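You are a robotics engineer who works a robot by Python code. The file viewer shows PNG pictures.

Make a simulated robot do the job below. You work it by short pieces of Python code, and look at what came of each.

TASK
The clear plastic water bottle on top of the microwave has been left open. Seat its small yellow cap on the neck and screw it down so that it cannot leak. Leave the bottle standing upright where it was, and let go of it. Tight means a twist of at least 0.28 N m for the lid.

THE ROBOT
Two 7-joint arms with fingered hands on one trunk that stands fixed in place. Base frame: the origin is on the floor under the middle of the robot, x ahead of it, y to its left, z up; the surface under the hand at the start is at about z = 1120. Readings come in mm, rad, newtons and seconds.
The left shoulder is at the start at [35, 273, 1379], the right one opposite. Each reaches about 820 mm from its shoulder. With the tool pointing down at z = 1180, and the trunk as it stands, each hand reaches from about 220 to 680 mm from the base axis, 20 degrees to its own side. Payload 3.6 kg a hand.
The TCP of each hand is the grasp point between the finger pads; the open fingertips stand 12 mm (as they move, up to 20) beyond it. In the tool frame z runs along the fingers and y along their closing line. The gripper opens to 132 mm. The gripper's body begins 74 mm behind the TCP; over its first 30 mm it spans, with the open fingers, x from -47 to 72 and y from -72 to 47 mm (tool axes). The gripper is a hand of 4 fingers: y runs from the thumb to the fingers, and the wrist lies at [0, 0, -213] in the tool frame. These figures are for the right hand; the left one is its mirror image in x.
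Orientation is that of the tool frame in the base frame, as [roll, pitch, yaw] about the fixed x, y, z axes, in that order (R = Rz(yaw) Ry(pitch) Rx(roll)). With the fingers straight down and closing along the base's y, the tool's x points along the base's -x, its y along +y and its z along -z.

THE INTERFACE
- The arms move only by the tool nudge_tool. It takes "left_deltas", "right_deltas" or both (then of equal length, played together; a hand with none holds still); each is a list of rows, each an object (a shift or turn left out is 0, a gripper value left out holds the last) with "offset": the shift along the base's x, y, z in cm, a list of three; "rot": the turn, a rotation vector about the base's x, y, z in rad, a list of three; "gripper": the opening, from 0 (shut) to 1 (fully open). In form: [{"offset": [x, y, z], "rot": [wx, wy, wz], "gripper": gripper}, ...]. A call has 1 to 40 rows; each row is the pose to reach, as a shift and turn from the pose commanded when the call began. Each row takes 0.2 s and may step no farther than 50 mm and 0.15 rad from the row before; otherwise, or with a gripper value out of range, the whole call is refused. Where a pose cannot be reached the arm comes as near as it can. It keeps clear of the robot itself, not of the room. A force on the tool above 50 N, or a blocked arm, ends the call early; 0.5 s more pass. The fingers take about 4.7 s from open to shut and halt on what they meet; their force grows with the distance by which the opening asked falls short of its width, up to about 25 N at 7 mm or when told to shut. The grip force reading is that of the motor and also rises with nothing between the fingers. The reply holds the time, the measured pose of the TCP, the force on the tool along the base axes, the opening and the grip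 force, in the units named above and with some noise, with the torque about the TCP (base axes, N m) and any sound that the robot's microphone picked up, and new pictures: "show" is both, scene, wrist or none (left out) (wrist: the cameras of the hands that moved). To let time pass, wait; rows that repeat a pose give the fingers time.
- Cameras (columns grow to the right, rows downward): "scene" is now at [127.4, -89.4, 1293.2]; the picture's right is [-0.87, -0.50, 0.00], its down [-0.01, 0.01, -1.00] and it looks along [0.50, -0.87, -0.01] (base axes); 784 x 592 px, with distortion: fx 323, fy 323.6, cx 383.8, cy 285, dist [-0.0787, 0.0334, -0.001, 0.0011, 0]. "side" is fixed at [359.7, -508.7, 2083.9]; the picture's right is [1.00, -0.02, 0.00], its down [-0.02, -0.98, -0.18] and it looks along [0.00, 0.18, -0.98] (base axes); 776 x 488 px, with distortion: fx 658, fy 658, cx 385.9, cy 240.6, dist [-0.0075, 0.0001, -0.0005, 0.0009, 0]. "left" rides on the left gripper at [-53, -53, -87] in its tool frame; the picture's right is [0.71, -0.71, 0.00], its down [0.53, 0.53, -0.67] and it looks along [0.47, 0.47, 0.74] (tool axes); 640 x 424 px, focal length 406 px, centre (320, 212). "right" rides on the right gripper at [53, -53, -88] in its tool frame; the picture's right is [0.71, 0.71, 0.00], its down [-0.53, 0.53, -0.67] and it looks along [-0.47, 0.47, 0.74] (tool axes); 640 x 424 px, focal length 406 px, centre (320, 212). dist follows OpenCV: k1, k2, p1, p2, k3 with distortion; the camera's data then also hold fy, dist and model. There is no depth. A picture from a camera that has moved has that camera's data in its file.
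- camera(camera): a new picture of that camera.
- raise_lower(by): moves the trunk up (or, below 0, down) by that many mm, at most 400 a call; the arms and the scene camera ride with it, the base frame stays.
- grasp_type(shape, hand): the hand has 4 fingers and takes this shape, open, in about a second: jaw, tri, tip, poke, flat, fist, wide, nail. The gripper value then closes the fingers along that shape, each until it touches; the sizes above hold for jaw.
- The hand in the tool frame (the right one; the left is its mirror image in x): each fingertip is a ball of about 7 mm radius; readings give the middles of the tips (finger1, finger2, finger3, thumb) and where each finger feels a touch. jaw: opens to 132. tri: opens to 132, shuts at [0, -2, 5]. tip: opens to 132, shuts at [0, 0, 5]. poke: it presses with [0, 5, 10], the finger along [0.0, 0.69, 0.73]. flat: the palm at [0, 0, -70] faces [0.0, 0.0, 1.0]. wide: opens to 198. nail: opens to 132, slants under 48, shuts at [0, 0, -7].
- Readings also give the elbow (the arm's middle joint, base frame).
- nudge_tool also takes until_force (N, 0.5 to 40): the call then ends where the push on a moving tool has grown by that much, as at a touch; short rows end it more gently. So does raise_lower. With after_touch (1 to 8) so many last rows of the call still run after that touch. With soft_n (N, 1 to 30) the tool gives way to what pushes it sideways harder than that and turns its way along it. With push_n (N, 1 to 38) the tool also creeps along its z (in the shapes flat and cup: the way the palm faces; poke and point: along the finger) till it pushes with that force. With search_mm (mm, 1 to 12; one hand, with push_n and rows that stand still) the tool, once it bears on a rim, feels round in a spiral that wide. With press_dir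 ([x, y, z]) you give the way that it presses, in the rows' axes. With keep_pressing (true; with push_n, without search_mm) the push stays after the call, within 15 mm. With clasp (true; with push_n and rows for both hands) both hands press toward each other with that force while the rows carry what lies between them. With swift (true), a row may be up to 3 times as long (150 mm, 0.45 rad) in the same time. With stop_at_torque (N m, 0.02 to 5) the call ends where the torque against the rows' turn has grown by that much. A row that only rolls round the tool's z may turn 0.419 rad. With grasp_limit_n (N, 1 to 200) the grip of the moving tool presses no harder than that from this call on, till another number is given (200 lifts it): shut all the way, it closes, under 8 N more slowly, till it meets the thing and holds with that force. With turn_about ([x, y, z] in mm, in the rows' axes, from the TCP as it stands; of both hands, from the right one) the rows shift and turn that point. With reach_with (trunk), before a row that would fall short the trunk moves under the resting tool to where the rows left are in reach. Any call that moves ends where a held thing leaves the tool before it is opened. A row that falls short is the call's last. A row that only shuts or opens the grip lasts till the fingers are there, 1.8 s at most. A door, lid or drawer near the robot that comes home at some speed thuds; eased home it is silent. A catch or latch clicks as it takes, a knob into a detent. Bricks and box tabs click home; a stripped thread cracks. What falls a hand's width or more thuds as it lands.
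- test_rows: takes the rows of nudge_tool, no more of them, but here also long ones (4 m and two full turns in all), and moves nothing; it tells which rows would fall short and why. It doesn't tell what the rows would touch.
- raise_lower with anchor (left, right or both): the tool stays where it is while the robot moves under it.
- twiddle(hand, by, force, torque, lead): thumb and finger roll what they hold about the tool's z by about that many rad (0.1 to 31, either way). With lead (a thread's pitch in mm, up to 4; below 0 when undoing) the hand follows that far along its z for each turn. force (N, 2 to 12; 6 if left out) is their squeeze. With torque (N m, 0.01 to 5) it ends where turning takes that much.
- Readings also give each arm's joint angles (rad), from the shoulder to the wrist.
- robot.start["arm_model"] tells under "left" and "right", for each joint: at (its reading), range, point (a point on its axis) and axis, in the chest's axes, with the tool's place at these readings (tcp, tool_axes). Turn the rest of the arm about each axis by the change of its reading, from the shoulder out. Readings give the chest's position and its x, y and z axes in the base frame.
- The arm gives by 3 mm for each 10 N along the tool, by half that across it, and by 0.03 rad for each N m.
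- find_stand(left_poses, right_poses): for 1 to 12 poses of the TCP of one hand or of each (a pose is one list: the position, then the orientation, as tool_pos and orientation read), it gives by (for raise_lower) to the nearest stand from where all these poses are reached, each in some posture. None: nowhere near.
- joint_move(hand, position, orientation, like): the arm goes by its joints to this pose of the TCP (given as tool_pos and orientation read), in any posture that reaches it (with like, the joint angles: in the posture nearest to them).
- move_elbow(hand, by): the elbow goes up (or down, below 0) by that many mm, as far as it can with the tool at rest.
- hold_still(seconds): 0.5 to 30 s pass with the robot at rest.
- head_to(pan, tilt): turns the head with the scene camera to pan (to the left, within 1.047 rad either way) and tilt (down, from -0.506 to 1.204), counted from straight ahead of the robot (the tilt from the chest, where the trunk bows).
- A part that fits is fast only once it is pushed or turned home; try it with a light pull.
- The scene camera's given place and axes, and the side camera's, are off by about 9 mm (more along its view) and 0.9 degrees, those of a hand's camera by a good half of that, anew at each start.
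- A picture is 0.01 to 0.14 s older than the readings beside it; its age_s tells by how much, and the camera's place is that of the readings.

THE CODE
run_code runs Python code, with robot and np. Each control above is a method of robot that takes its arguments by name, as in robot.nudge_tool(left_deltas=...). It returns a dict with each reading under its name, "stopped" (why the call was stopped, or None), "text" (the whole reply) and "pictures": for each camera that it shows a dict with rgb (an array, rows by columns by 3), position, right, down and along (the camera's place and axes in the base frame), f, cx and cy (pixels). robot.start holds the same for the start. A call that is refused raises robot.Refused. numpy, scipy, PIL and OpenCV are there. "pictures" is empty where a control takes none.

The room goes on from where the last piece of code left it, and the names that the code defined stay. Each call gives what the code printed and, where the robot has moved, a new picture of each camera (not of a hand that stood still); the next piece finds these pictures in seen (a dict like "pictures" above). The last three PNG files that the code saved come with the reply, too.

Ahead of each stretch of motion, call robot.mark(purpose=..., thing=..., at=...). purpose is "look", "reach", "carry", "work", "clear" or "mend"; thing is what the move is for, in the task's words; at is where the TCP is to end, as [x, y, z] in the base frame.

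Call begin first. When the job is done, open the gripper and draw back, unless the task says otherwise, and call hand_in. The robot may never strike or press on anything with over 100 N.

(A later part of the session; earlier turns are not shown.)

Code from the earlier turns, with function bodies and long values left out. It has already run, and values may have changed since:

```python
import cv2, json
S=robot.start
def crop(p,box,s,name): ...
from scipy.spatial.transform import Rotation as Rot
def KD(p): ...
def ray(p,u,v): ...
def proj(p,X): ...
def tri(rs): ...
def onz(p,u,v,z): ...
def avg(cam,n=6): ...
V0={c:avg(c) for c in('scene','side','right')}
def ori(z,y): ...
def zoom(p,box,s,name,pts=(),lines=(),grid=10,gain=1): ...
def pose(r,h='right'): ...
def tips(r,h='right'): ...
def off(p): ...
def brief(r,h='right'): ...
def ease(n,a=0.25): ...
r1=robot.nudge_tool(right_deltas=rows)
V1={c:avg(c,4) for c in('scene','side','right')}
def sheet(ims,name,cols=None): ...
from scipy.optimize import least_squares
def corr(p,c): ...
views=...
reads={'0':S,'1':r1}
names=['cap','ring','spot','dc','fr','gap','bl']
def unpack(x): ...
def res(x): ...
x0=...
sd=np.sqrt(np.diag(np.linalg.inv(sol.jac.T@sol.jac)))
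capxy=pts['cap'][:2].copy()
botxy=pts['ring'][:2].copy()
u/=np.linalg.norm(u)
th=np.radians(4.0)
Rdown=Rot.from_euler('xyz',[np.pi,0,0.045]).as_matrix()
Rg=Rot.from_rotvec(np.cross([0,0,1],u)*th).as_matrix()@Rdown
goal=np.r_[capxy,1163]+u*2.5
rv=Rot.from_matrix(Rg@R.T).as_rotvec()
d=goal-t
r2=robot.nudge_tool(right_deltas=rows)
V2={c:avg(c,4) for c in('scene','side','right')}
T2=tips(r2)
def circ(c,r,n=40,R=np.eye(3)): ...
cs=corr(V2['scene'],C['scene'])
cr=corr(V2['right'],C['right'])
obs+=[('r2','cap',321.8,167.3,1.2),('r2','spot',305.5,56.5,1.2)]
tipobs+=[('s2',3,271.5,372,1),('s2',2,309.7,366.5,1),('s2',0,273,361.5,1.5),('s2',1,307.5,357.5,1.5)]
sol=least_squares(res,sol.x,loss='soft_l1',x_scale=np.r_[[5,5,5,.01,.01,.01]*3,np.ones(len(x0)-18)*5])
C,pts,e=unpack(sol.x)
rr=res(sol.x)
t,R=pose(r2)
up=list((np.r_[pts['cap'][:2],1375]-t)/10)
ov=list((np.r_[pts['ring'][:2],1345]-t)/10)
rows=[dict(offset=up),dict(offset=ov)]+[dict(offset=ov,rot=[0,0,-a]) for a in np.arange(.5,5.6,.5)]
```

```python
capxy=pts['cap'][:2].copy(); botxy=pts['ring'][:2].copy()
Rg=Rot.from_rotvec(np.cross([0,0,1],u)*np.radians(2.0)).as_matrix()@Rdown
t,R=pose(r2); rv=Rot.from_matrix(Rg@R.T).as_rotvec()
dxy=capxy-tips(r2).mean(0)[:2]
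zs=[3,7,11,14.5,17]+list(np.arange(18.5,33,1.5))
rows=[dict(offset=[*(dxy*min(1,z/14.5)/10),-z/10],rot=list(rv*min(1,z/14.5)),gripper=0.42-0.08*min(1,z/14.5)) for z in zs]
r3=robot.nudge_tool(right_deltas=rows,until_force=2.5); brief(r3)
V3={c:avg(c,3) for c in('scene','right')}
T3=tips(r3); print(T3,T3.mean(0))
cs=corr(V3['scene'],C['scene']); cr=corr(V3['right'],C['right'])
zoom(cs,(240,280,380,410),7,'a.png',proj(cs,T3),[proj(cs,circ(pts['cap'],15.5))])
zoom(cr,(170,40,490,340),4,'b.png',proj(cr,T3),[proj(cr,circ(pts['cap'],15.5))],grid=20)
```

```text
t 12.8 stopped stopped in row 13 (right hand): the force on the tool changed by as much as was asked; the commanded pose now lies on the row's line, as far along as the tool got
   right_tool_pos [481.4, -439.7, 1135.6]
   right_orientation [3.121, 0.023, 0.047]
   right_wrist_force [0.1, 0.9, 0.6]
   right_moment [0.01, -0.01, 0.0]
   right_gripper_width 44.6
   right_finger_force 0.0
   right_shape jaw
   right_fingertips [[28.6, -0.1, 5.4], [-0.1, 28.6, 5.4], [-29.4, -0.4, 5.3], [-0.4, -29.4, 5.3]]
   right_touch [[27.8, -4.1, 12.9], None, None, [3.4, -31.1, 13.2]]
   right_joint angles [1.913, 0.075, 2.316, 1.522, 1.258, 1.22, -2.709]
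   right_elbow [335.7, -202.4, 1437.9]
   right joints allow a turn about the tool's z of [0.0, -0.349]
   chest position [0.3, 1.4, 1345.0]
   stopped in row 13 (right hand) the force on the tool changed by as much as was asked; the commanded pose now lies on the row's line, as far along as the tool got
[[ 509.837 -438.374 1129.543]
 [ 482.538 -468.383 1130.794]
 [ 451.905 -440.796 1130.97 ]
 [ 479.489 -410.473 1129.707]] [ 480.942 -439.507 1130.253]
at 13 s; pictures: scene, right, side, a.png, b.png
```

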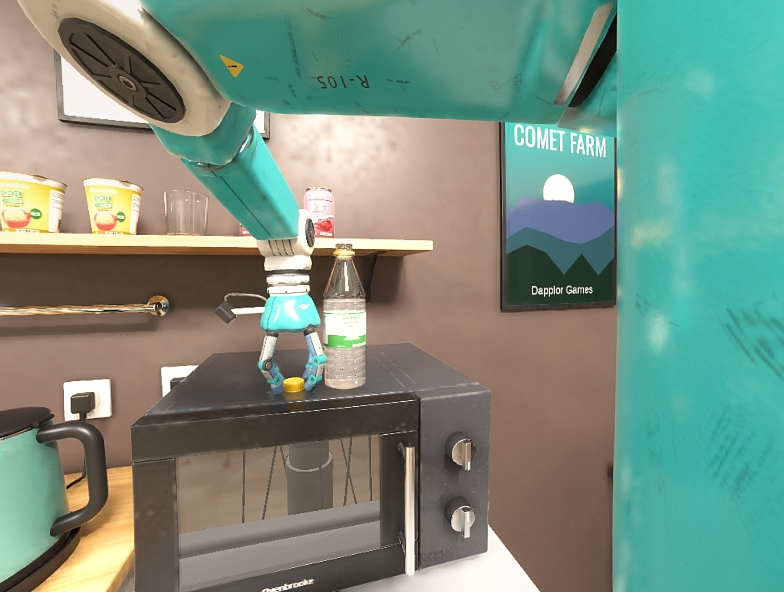

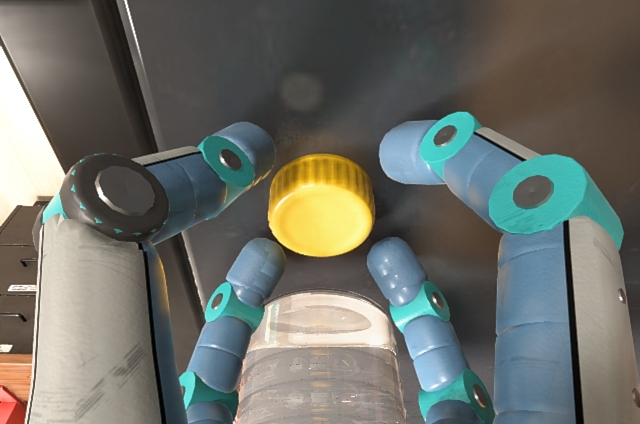

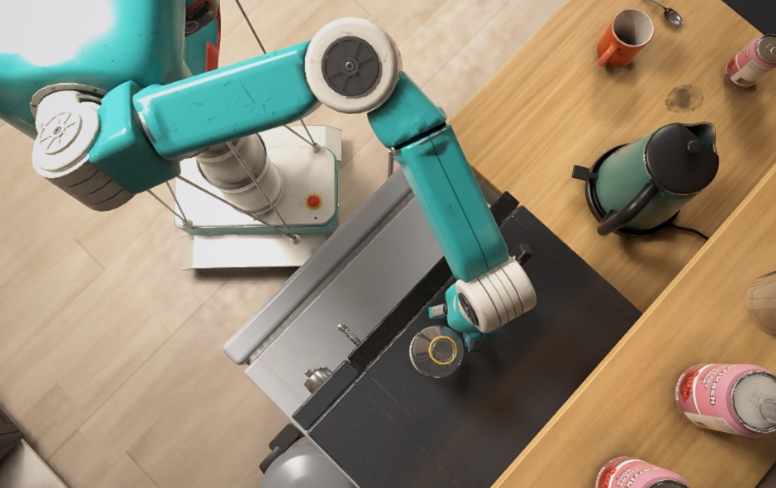

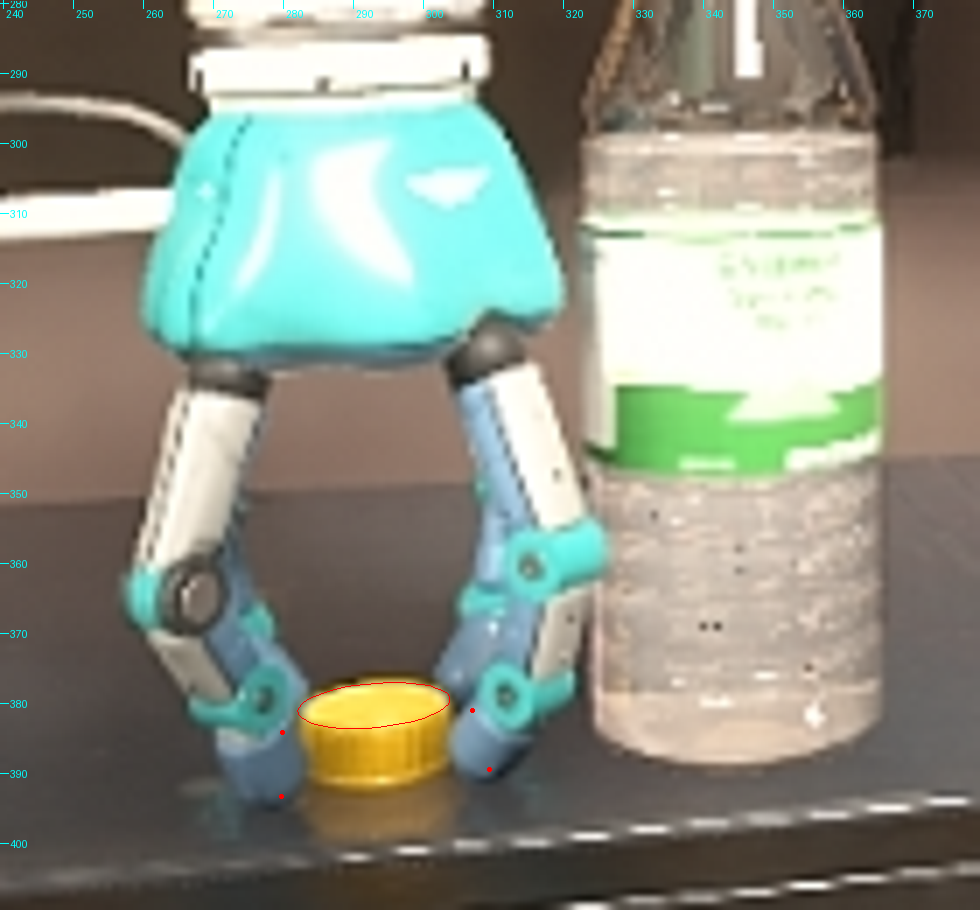

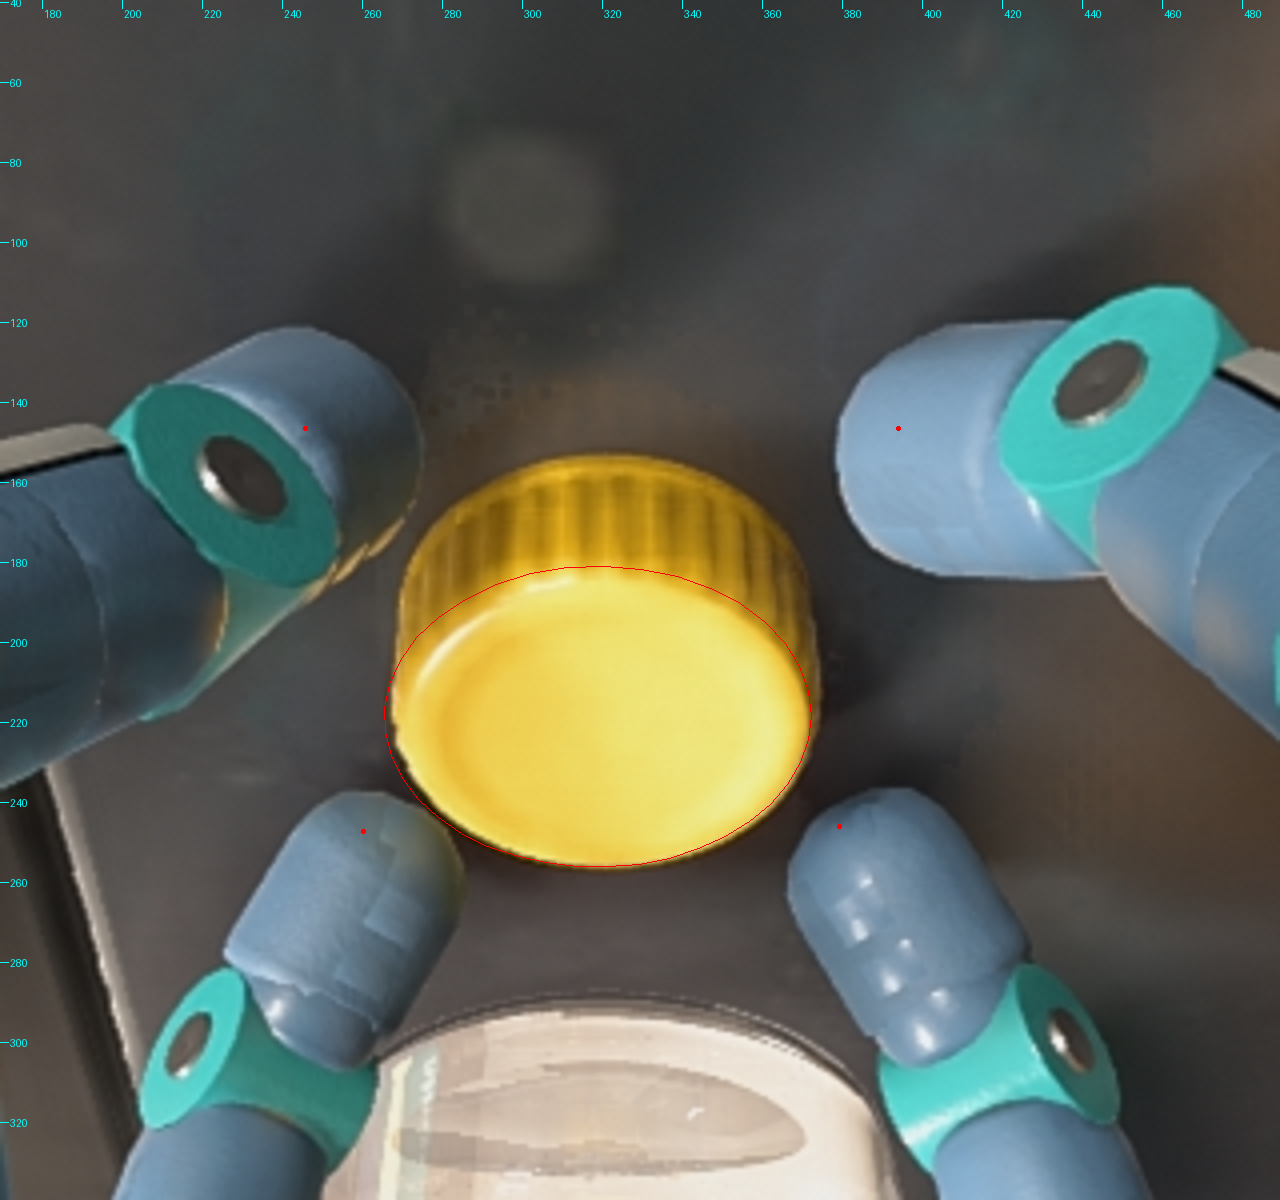

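```python
robot.mark(purpose='reach',thing='yellow cap',at=[481.4,-437.9,1136.4])
rows=[dict(offset=[0,0.18,0.08],gripper=0.31),dict(offset=[0,0.18,0.08],gripper=0.0)]
r4=robot.nudge_tool(right_deltas=rows,grasp_limit_n=15); brief(r4)
V4={c:avg(c,3) for c in('scene','right')}
T4=tips(r4); print(T4,T4.mean(0))
cs=corr(V4['scene'],C['scene']); cr=corr(V4['right'],C['right'])
zoom(cs,(240,280,380,410),7,'a.png',proj(cs,T4),[proj(cs,circ(pts['cap'],15.5))])
zoom(cr,(200,100,450,320),5,'b.png',proj(cr,T4),[proj(cr,circ(pts['cap'],15.5))],grid=20)
```

```text
t 13.6 stopped stopped in row 2 (right hand): the held thing left the tool; the commanded pose is now the measured one
   right_tool_pos [482.3, -438.3, 1137.7]
   right_orientation [3.121, 0.024, 0.045]
   right_wrist_force [-0.4, -1.5, 0.3]
   right_moment [0.0, 0.03, -0.02]
   right_gripper_width 36.6
   right_finger_force 15.1
   right_shape jaw
   right_fingertips [[20.5, -0.2, 3.6], [-0.2, 19.5, 3.1], [-20.3, 0.2, 4.1], [0.0, -22.1, 4.3]]
   right_touch [[16.2, -0.2, 3.0], [-0.1, 13.6, 3.0], [-14.9, -0.7, 3.6], [0.1, -17.8, 2.9]]
   right_joint angles [1.934, 0.089, 2.349, 1.522, 1.227, 1.196, -2.695]
   right_elbow [337.3, -207.4, 1446.8]
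   right joints allow a turn about the tool's z of [0.175, -0.349]
   chest position [0.3, 0.1, 1346.7]
   stopped in row 2 (right hand) the held thing left the tool; the commanded pose is now the measured one
[[ 502.681 -437.256 1133.606]
 [ 482.915 -457.852 1135.008]
 [ 461.941 -439.501 1134.093]
 [ 481.196 -416.321 1132.947]] [ 482.183 -437.733 1133.914]
at 14 s; pictures: scene, right, side, a.png, b.png
```

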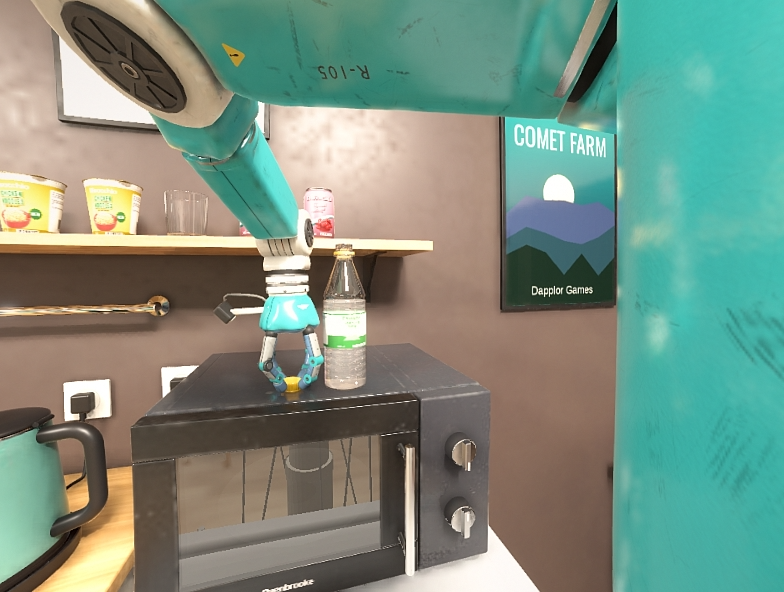

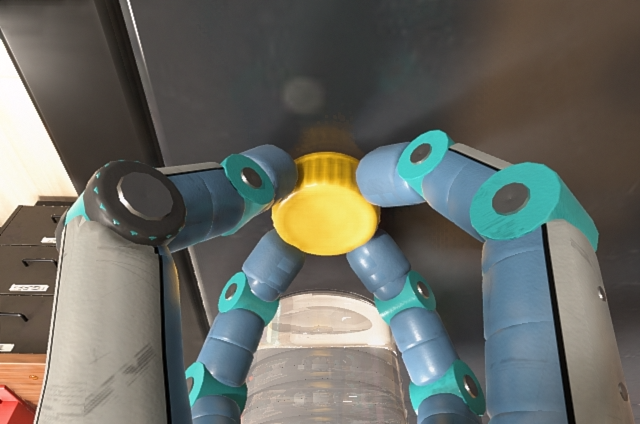

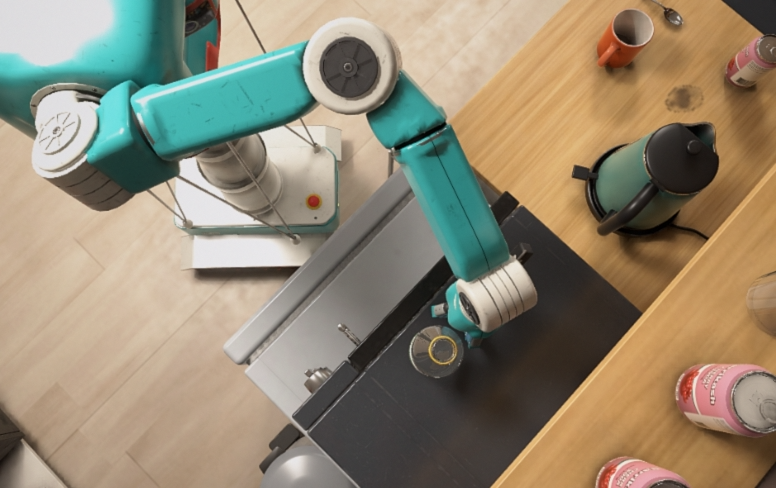

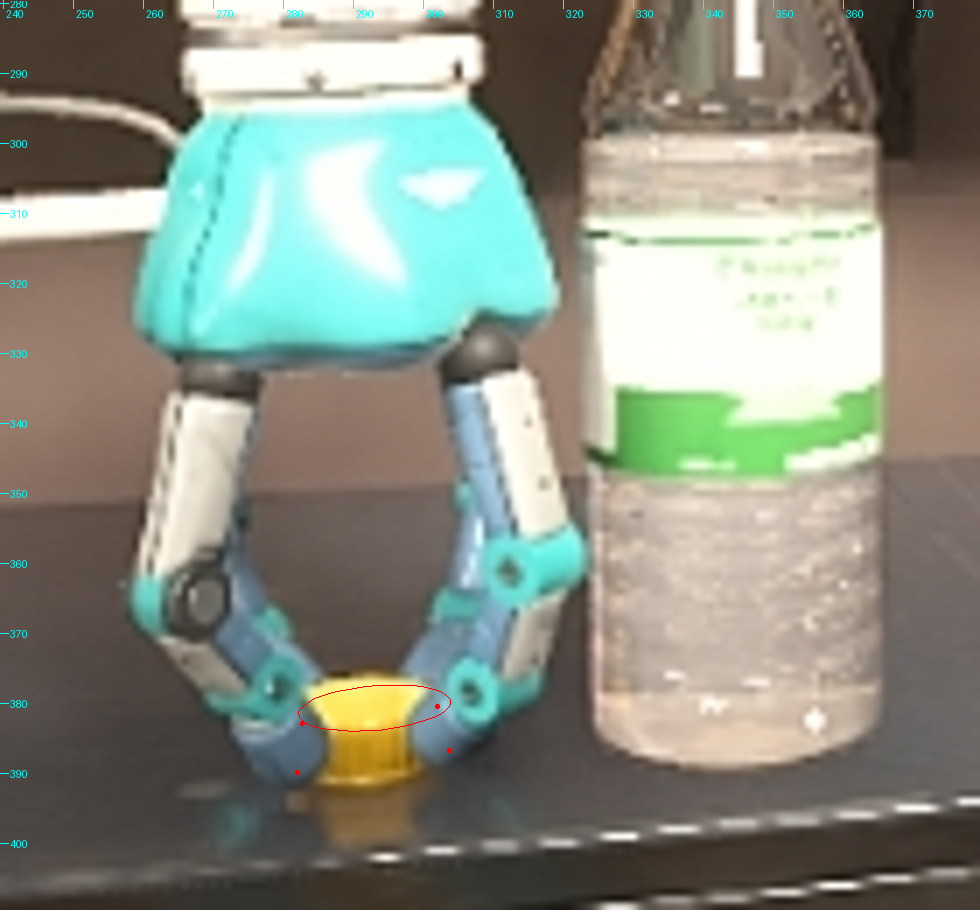

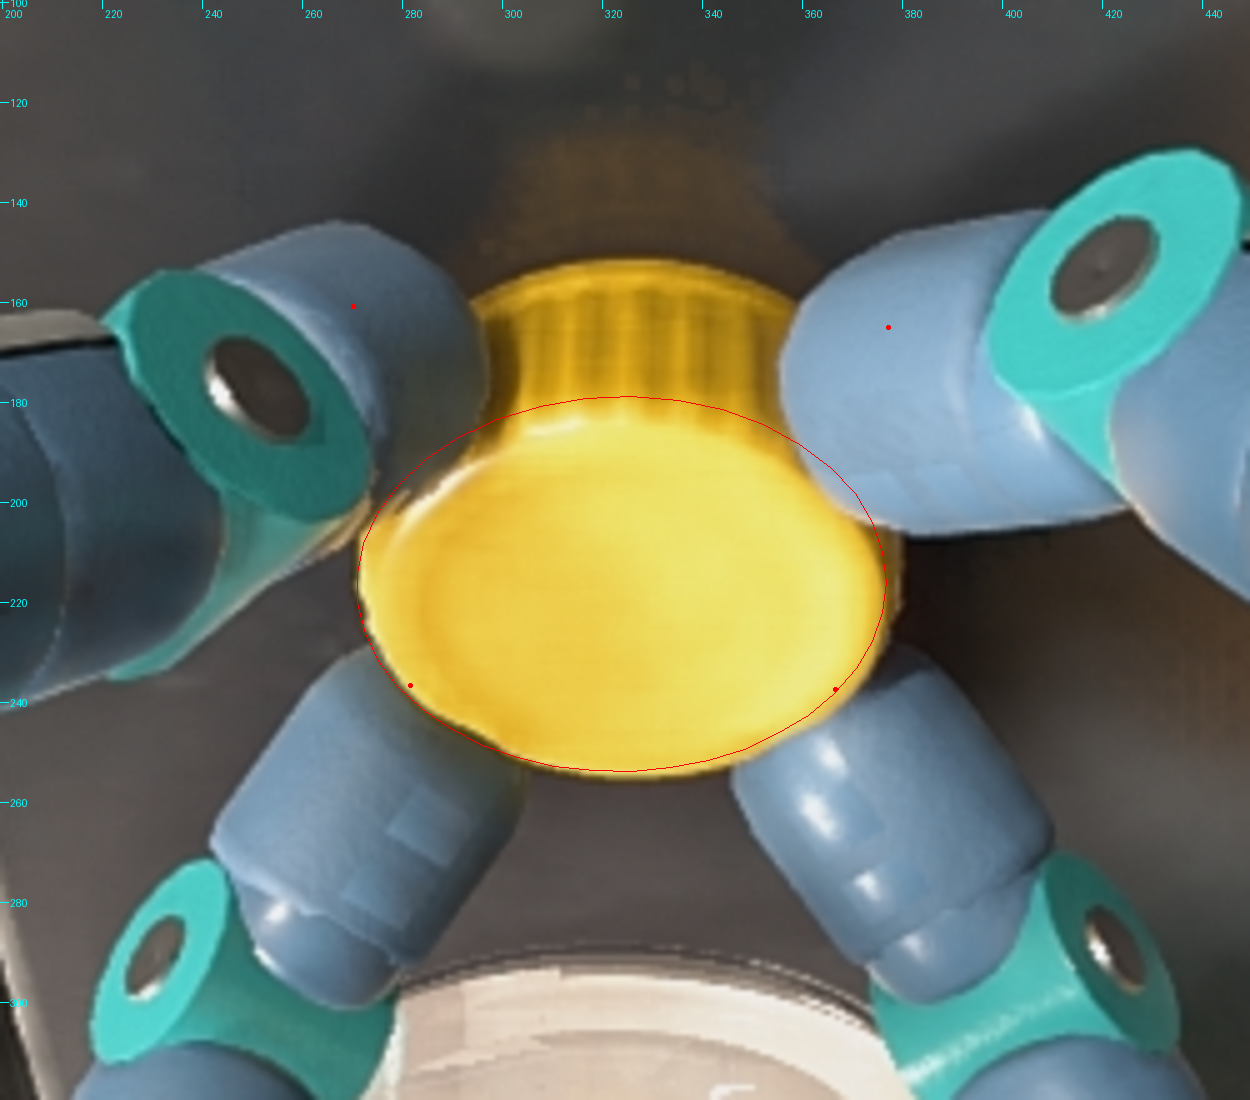

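```python
from scipy.interpolate import BSpline
def bez(ctrl,n,a=0.3):
    ctrl=np.array(ctrl,float); k=min(3,len(ctrl)-1); kn=np.r_[[0]*k,np.linspace(0,1,len(ctrl)-k+1),[1]*k]
    q=BSpline(kn,ctrl,k)(np.linspace(0,1,600)); L=np.r_[0,np.cumsum(np.linalg.norm(np.diff(q,axis=0),axis=1))]
    s=ease(n,a); return np.stack([np.interp(s*L[-1],L,q[:,i]) for i in range(3)],1),s
t,R=pose(r4)
capoff=(R@np.mean(r4['right_touch'],0))[:2]; print(capoff)
g=np.r_[botxy-capoff,1357]
path,s=bez([t,t+u*4+[0,0,25],t+u*12+[0,0,80],t+u*12+[0,0,180],t+u*5+[0,0,243],g+u*15+[0,0,27],g],18)
print(path)
robot.mark(purpose='carry',thing='yellow cap',at=[float(g[0]),float(g[1]),1342])
r5=robot.nudge_tool(right_deltas=[dict(offset=list((p-t)/10)) for p in path]); brief(r5)
V5={c:avg(c,5) for c in('scene','right')}
T5=tips(r5); print(T5,T5.mean(0))
cs=corr(V5['scene'],C['scene']); cr=corr(V5['right'],C['right'])
zoom(cs,(310,200,380,270),14,'a.png',(),[proj(cs,circ(pts['ring'],16))],grid=5)
zoom(cr,(200,70,450,300),5,'b.png',(),[proj(cr,circ(pts['ring'],16)),proj(cr,circ(pts['top'],12.5))],grid=20)
```

```text
[0.195 1.22 ]
[[ 482.548 -438.028 1140.007]
 [ 483.28  -437.224 1146.929]
 [ 484.452 -435.936 1158.477]
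 [ 485.959 -434.28  1174.673]
 [ 487.6   -432.477 1195.552]
 [ 489.034 -430.901 1220.687]
 [ 489.842 -430.014 1245.883]
 [ 490.123 -429.705 1271.105]
 [ 489.936 -429.91  1296.329]
 [ 489.236 -430.68  1321.532]
 [ 486.717 -433.453 1346.43 ]
 [ 477.98  -443.083 1367.595]
 [ 462.655 -459.979 1377.731]
 [ 448.611 -475.46  1377.867]
 [ 438.394 -486.716 1372.102]
 [ 432.401 -493.313 1364.619]
 [ 429.584 -496.411 1359.011]
 [ 428.785 -497.289 1357.   ]]
t 17.6 stopped None
   right_tool_pos [431.0, -497.9, 1354.2]
   right_orientation [3.121, 0.024, 0.047]
   right_wrist_force [0.5, 0.3, -0.3]
   right_moment [0.01, 0.01, 0.0]
   right_gripper_width 35.3
   right_finger_force 14.7
   right_shape jaw
   right_fingertips [[19.8, 0.2, 2.9], [0.4, 18.0, 3.4], [-18.6, -0.4, 2.7], [-0.6, -21.2, 2.9]]
   right_touch [[15.8, 0.2, 3.6], [0.3, 14.3, 3.0], [-15.6, 0.7, 3.8], [0.0, -16.9, 2.7]]
   right_joint angles [2.281, 0.321, 2.155, 1.421, 0.836, 1.492, -2.71]
   right_elbow [282.4, -244.3, 1570.0]
   right joints allow a turn about the tool's z of [5.934, -0.524]
   chest position [0.1, -0.0, 1347.1]
[[ 450.715 -497.233 1350.83 ]
 [ 432.176 -515.931 1351.163]
 [ 412.345 -498.433 1351.939]
 [ 429.328 -476.819 1350.879]] [ 431.141 -497.104 1351.203]
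at 18 s; pictures: scene, right, side, a.png, b.png
```

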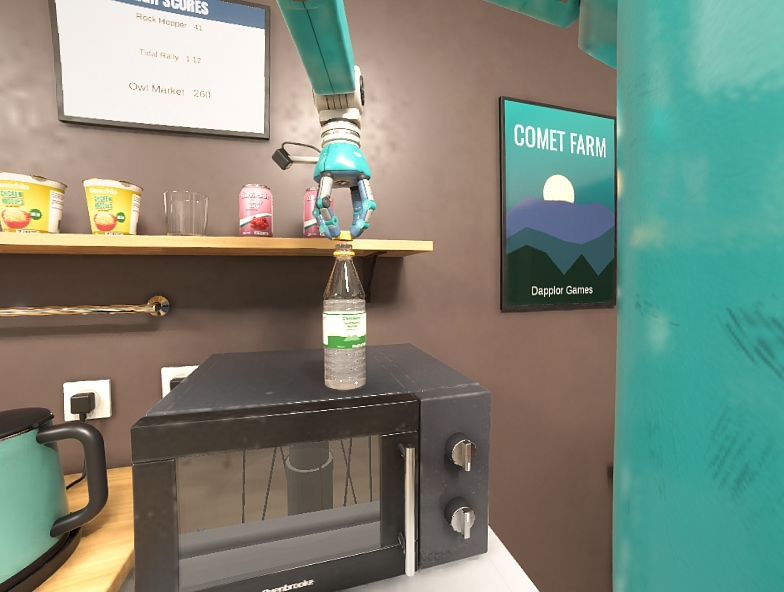

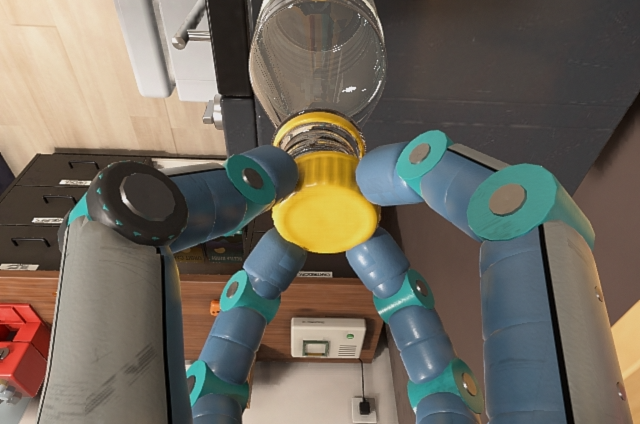

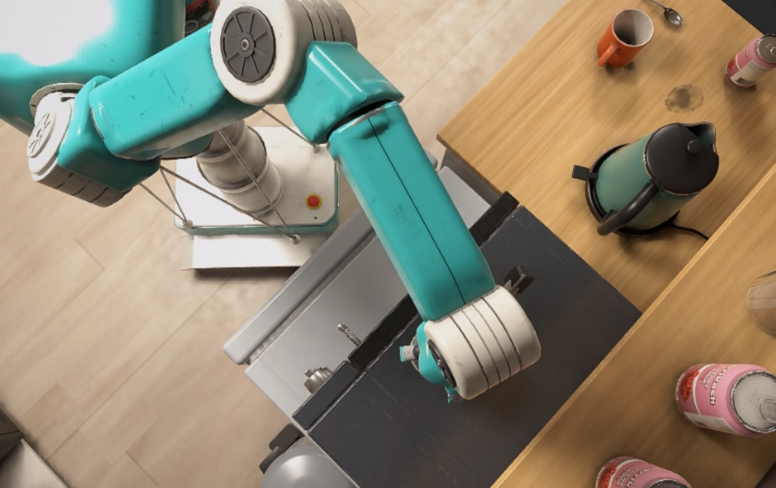

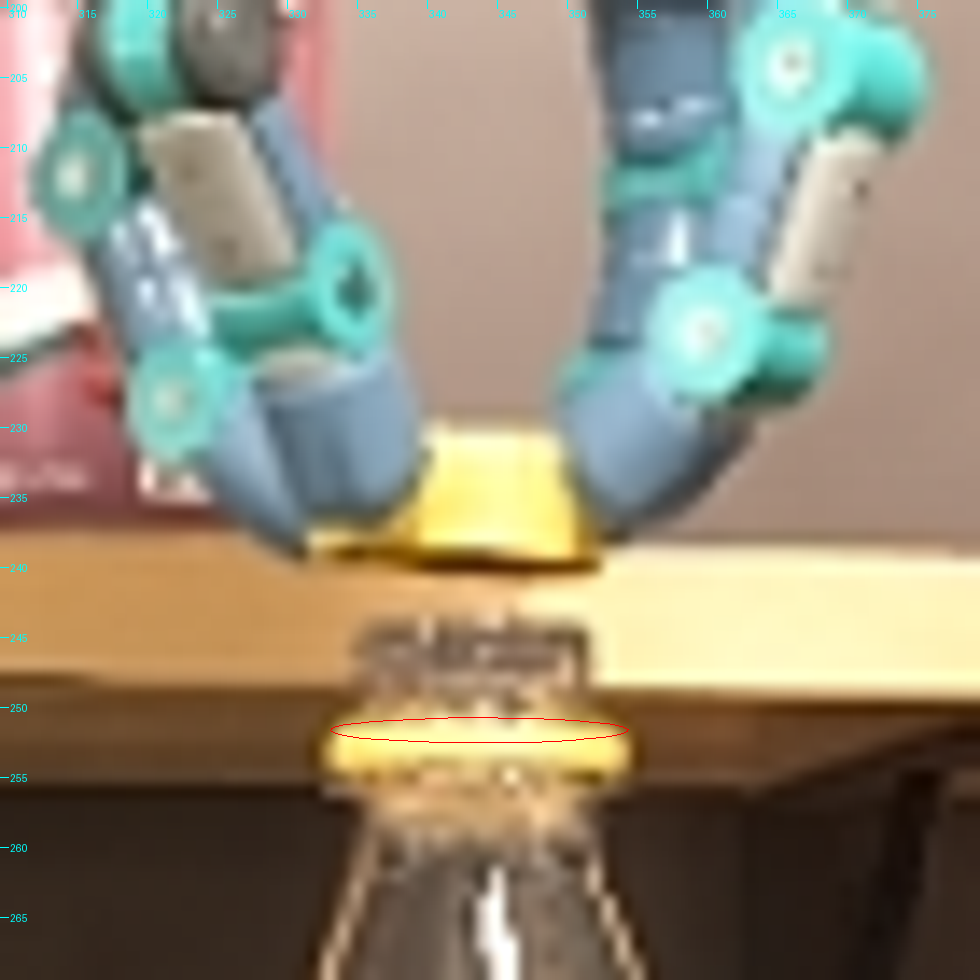

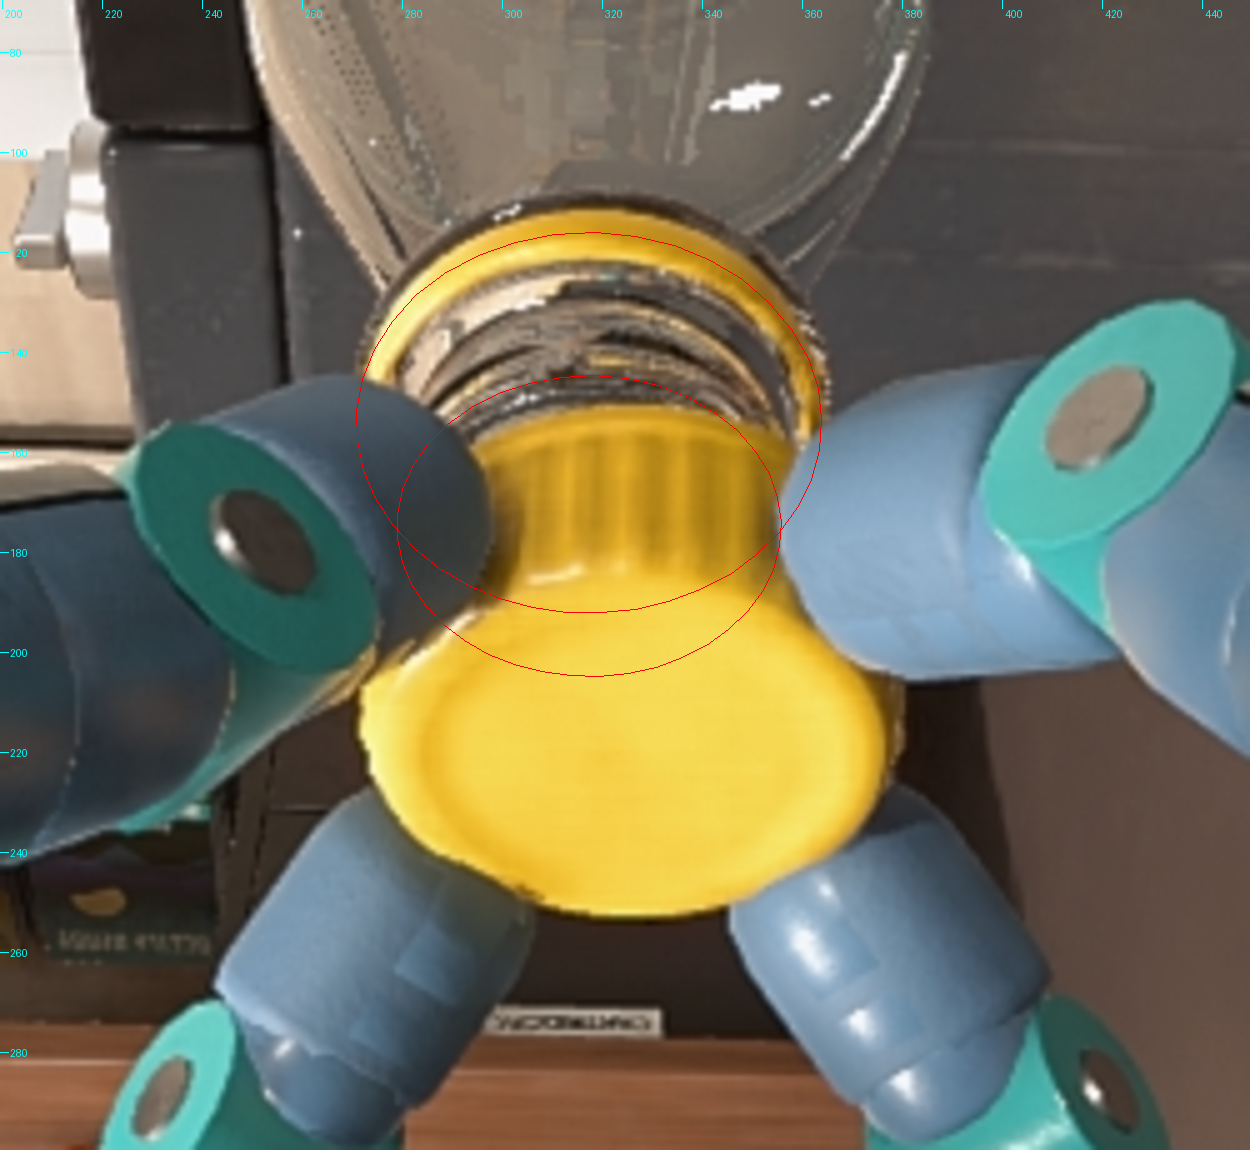

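```python
from scipy.ndimage import map_coordinates
def yel(p):
    a=p['rgb'].astype(float); return a[...,0]
def edges(p,c,angs,r0,r1,chan=None):
    a=p['rgb'].astype(float); Y=a[...,0]-a[...,2]*0.6; out=[]
    for an in np.radians(angs):
        rr=np.arange(r0,r1,.1); xs=c[0]+rr*np.cos(an); ys=c[1]+rr*np.sin(an)
        v=map_coordinates(Y,[ys,xs],order=3); gr=v[8:]-v[:-8]; i=np.argmin(gr)+4; out.append((xs[i],ys[i]))
    return np.array(out)
Nn=np.stack([np.cos(np.linspace(0,2*np.pi,240,endpoint=False)),np.sin(np.linspace(0,2*np.pi,240,endpoint=False))],1)
def cappts(pos,tilt,r,h,c):
    R=Rot.from_rotvec([tilt[0],tilt[1],0]).as_matrix(); out=[]
    for rr,z in [(r,-h)]+[(r-c+c*np.cos(a),-c+c*np.sin(a)) for a in np.linspace(0,np.pi/2,7)]:
        out.append(circ(pos+R@[0,0,z],rr,90,R))
    return np.vstack(out)
def sil(p,X,E):
    q=proj(p,X); hh=(q@Nn.T).max(0); return (E@Nn.T-hh).max(1)
c2,c3,c5=[corr(V['right'],C['right']) for V in(V2,V3,V5)]
E2=edges(c2,(322,157),np.arange(0,360,6),40,55);E3=edges(c3,(320.5,205),np.arange(0,360,6),46,62)
E5=edges(c5,(325.5,202),np.r_[np.arange(5,26,4),np.arange(68,112,4),np.arange(152,174,4),np.arange(246,298,4)],47,60)
def f(x):
    r,h,c=x[:3]
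    return np.r_[sil(c2,cappts(x[3:6],[0,0],r,h,c),E2),sil(c3,cappts(x[6:9],[0,0],r,h,c),E3),(x[3:6]-pts['cap'])*1,(x[6:9]-pts['cap'])*1,(h-13)*1,(c-1.5)*1]
s=least_squares(f,np.r_[15.8,13,1.5,pts['cap'],pts['cap']],loss='soft_l1',f_scale=.4); print(s.x,np.std(s.fun)); shp=s.x[:3]
cs=corr(V5['scene'],C['scene'])
def f5(x,w=1):
    R=Rot.from_rotvec([x[3],x[4],0]).as_matrix()
    return np.r_[sil(c5,cappts(x[:3],x[3:],*shp),E5),w*(proj(cs,x[:3]+R@[0,0,-shp[1]])[0]-[341.9,239.2])]
for w in(0,1):
    s5=least_squares(f5,np.r_[431,-497,1361,0,0],args=(w,),loss='soft_l1',f_scale=.4,x_scale=[1,1,1,.02,.02]); print(s5.x,np.degrees(s5.x[3:]),np.std(s5.fun),s5.fun[-2:],np.sqrt(np.diag(np.linalg.inv(s5.jac.T@s5.jac)))*.4)
Rc=Rot.from_rotvec([*s5.x[3:],0]).as_matrix(); cb=s5.x[:3]+Rc@[0,0,-shp[1]]; print('cap bottom',cb,'axis',Rc[:,2])
print('ring',tri([ray(cs,343.65,251.6),ray(c5,317.8,152.6)]),proj(c5,pts['ring']))
sheet([zoom(c3,(255,140,390,270),6,'a.png',E3),zoom(c5,(260,100,395,270),6,'a.png',E5,[proj(c5,circ(cb,shp[0],60,Rc)),proj(c5,circ(s5.x[:3],12.5,60,Rc))])],'a.png')
sheet([zoom(cs,(325,222,362,262),18,'b.png',grid=5,gain=.85),zoom(cs,(325,222,362,262),18,'b.png',(),[proj(cs,circ(cb,shp[0],60,Rc)),proj(cs,circ(s5.x[:3],14.5,60,Rc))],grid=5)],'b.png')
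```

```text
[  15.904   13.68     3.294  480.587 -439.721 1141.428  481.708 -438.996 1141.43 ] 1.1312259510517586
[ 429.022 -498.303 1359.51    -0.073   -0.049] [-4.211 -2.788] 1.0996493324713899 [0. 0.] [0.185 0.237 0.369 0.016 0.021]
[ 429.185 -498.089 1359.936   -0.066   -0.061] [-3.761 -3.484] 1.2271786709241206 [2.384 1.839] [0.177 0.235 0.352 0.014 0.019]
cap bottom [ 430.016 -498.985 1346.311] axis [-0.061  0.066  0.996]
ring (array([ 429.514, -495.505, 1329.595]), [0.7, 0.7]) [[317.323 157.07 ]]
at 18 s; pictures: a.png, b.png
```

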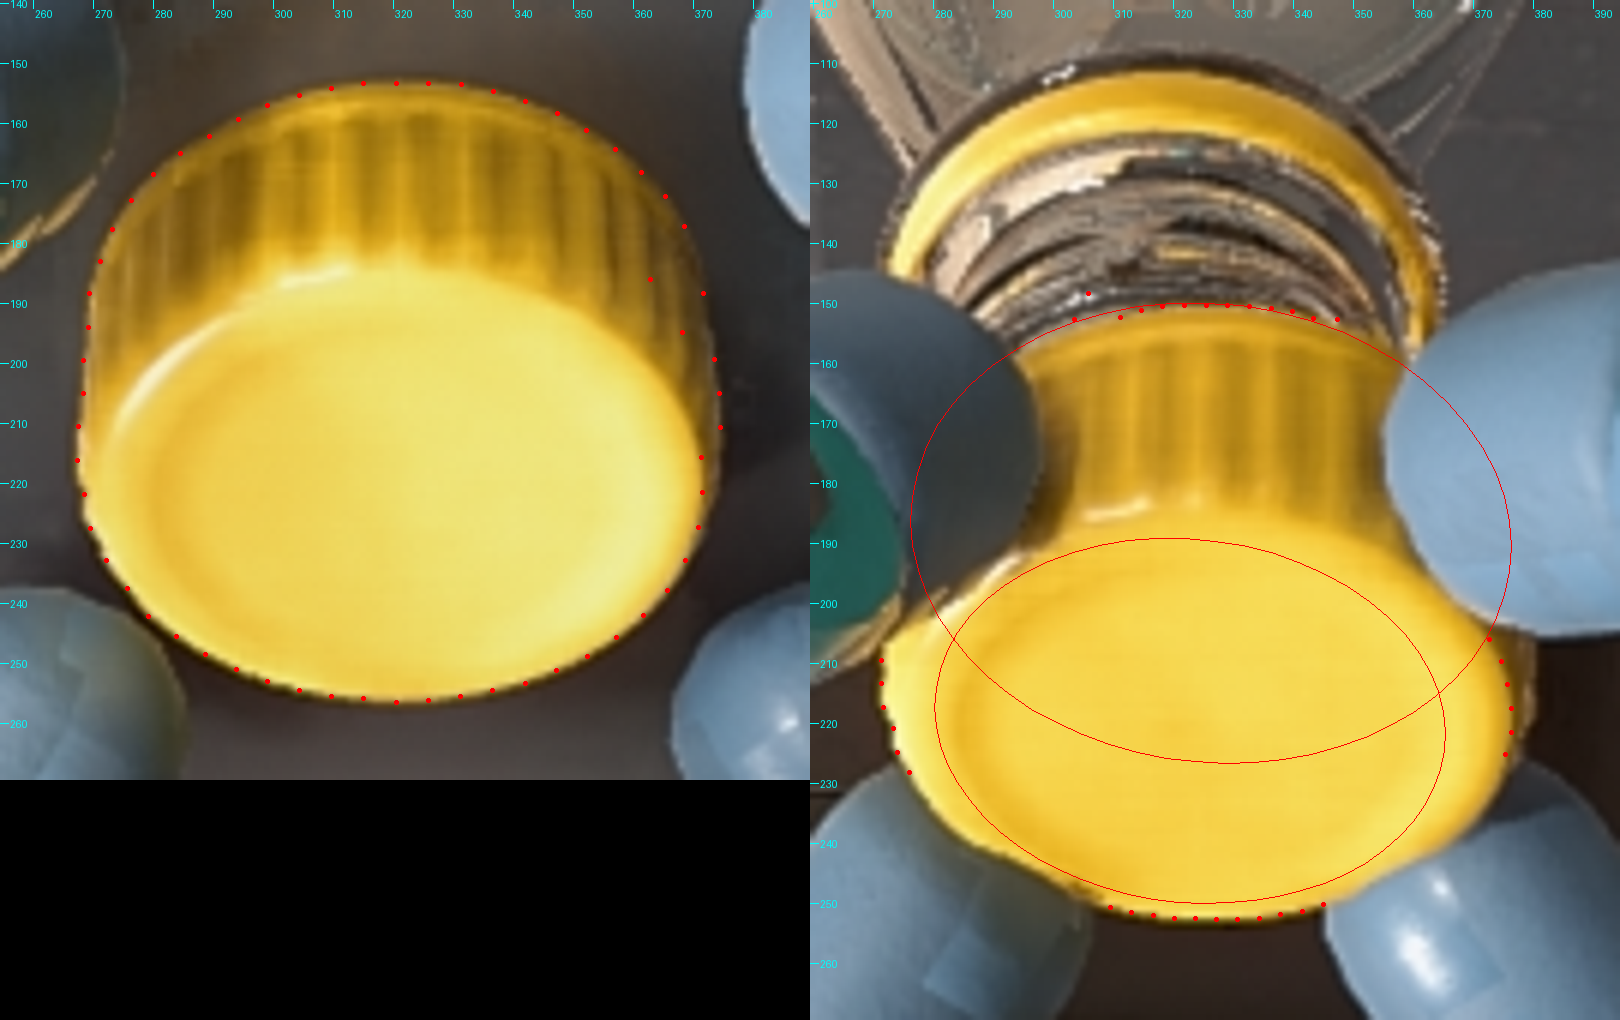

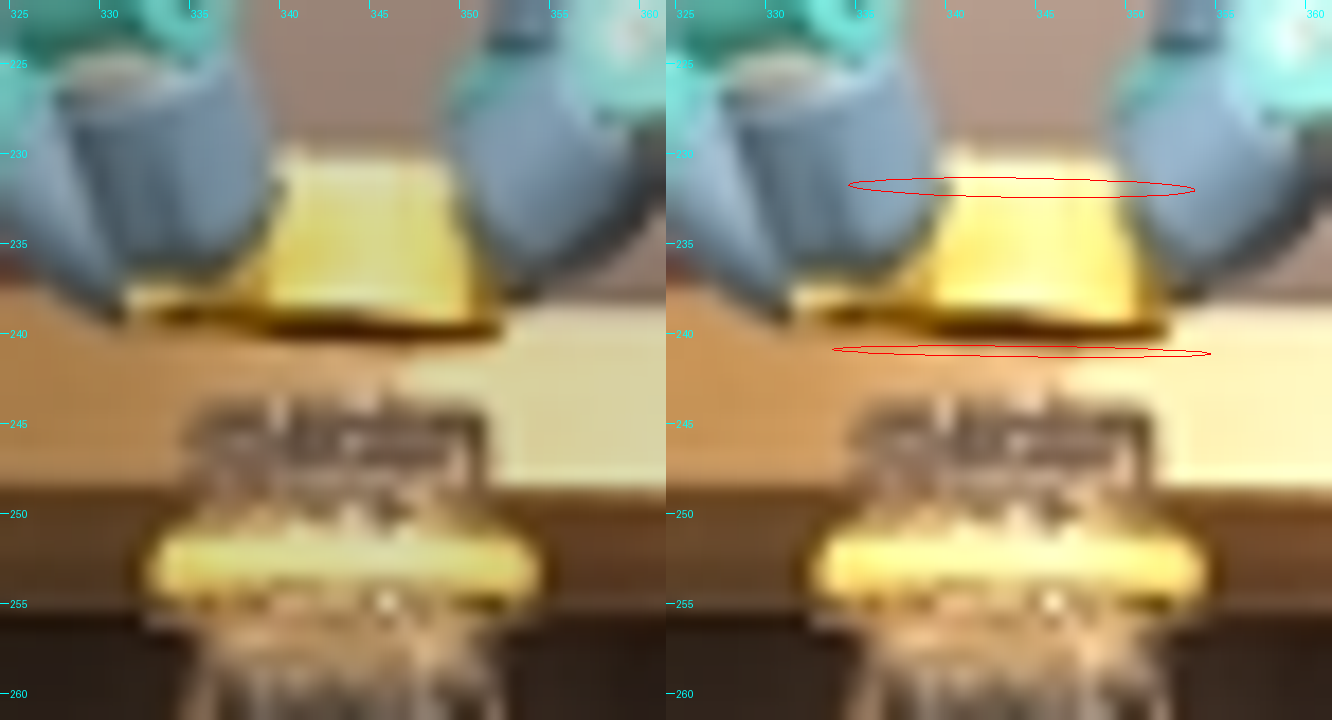

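```python
def gam(p,g=.6):
    q=dict(p); q['rgb']=(255*(p['rgb']/255.)**g).astype(np.uint8); return q
zoom(gam(c5),(262,102,392,260),9,'a.png',grid=5)
zoom(gam(c3),(257,140,387,265),9,'b.png',grid=5)
def con(p,lo,hi):
    q=dict(p); g=cv2.GaussianBlur(p['rgb'][...,1].astype(float),(0,0),.8); g=np.clip((g-lo)/(hi-lo),0,1)*255; q['rgb']=np.dstack([g]*3).astype(np.uint8); return q
sheet([zoom(con(c3,120,240),(257,142,387,265),6,'c.png',grid=10),zoom(con(c5,120,230),(262,138,392,261),6,'c.png',grid=10)],'c.png')
```

```text
at 18 s; pictures: a.png, b.png, c.png
```

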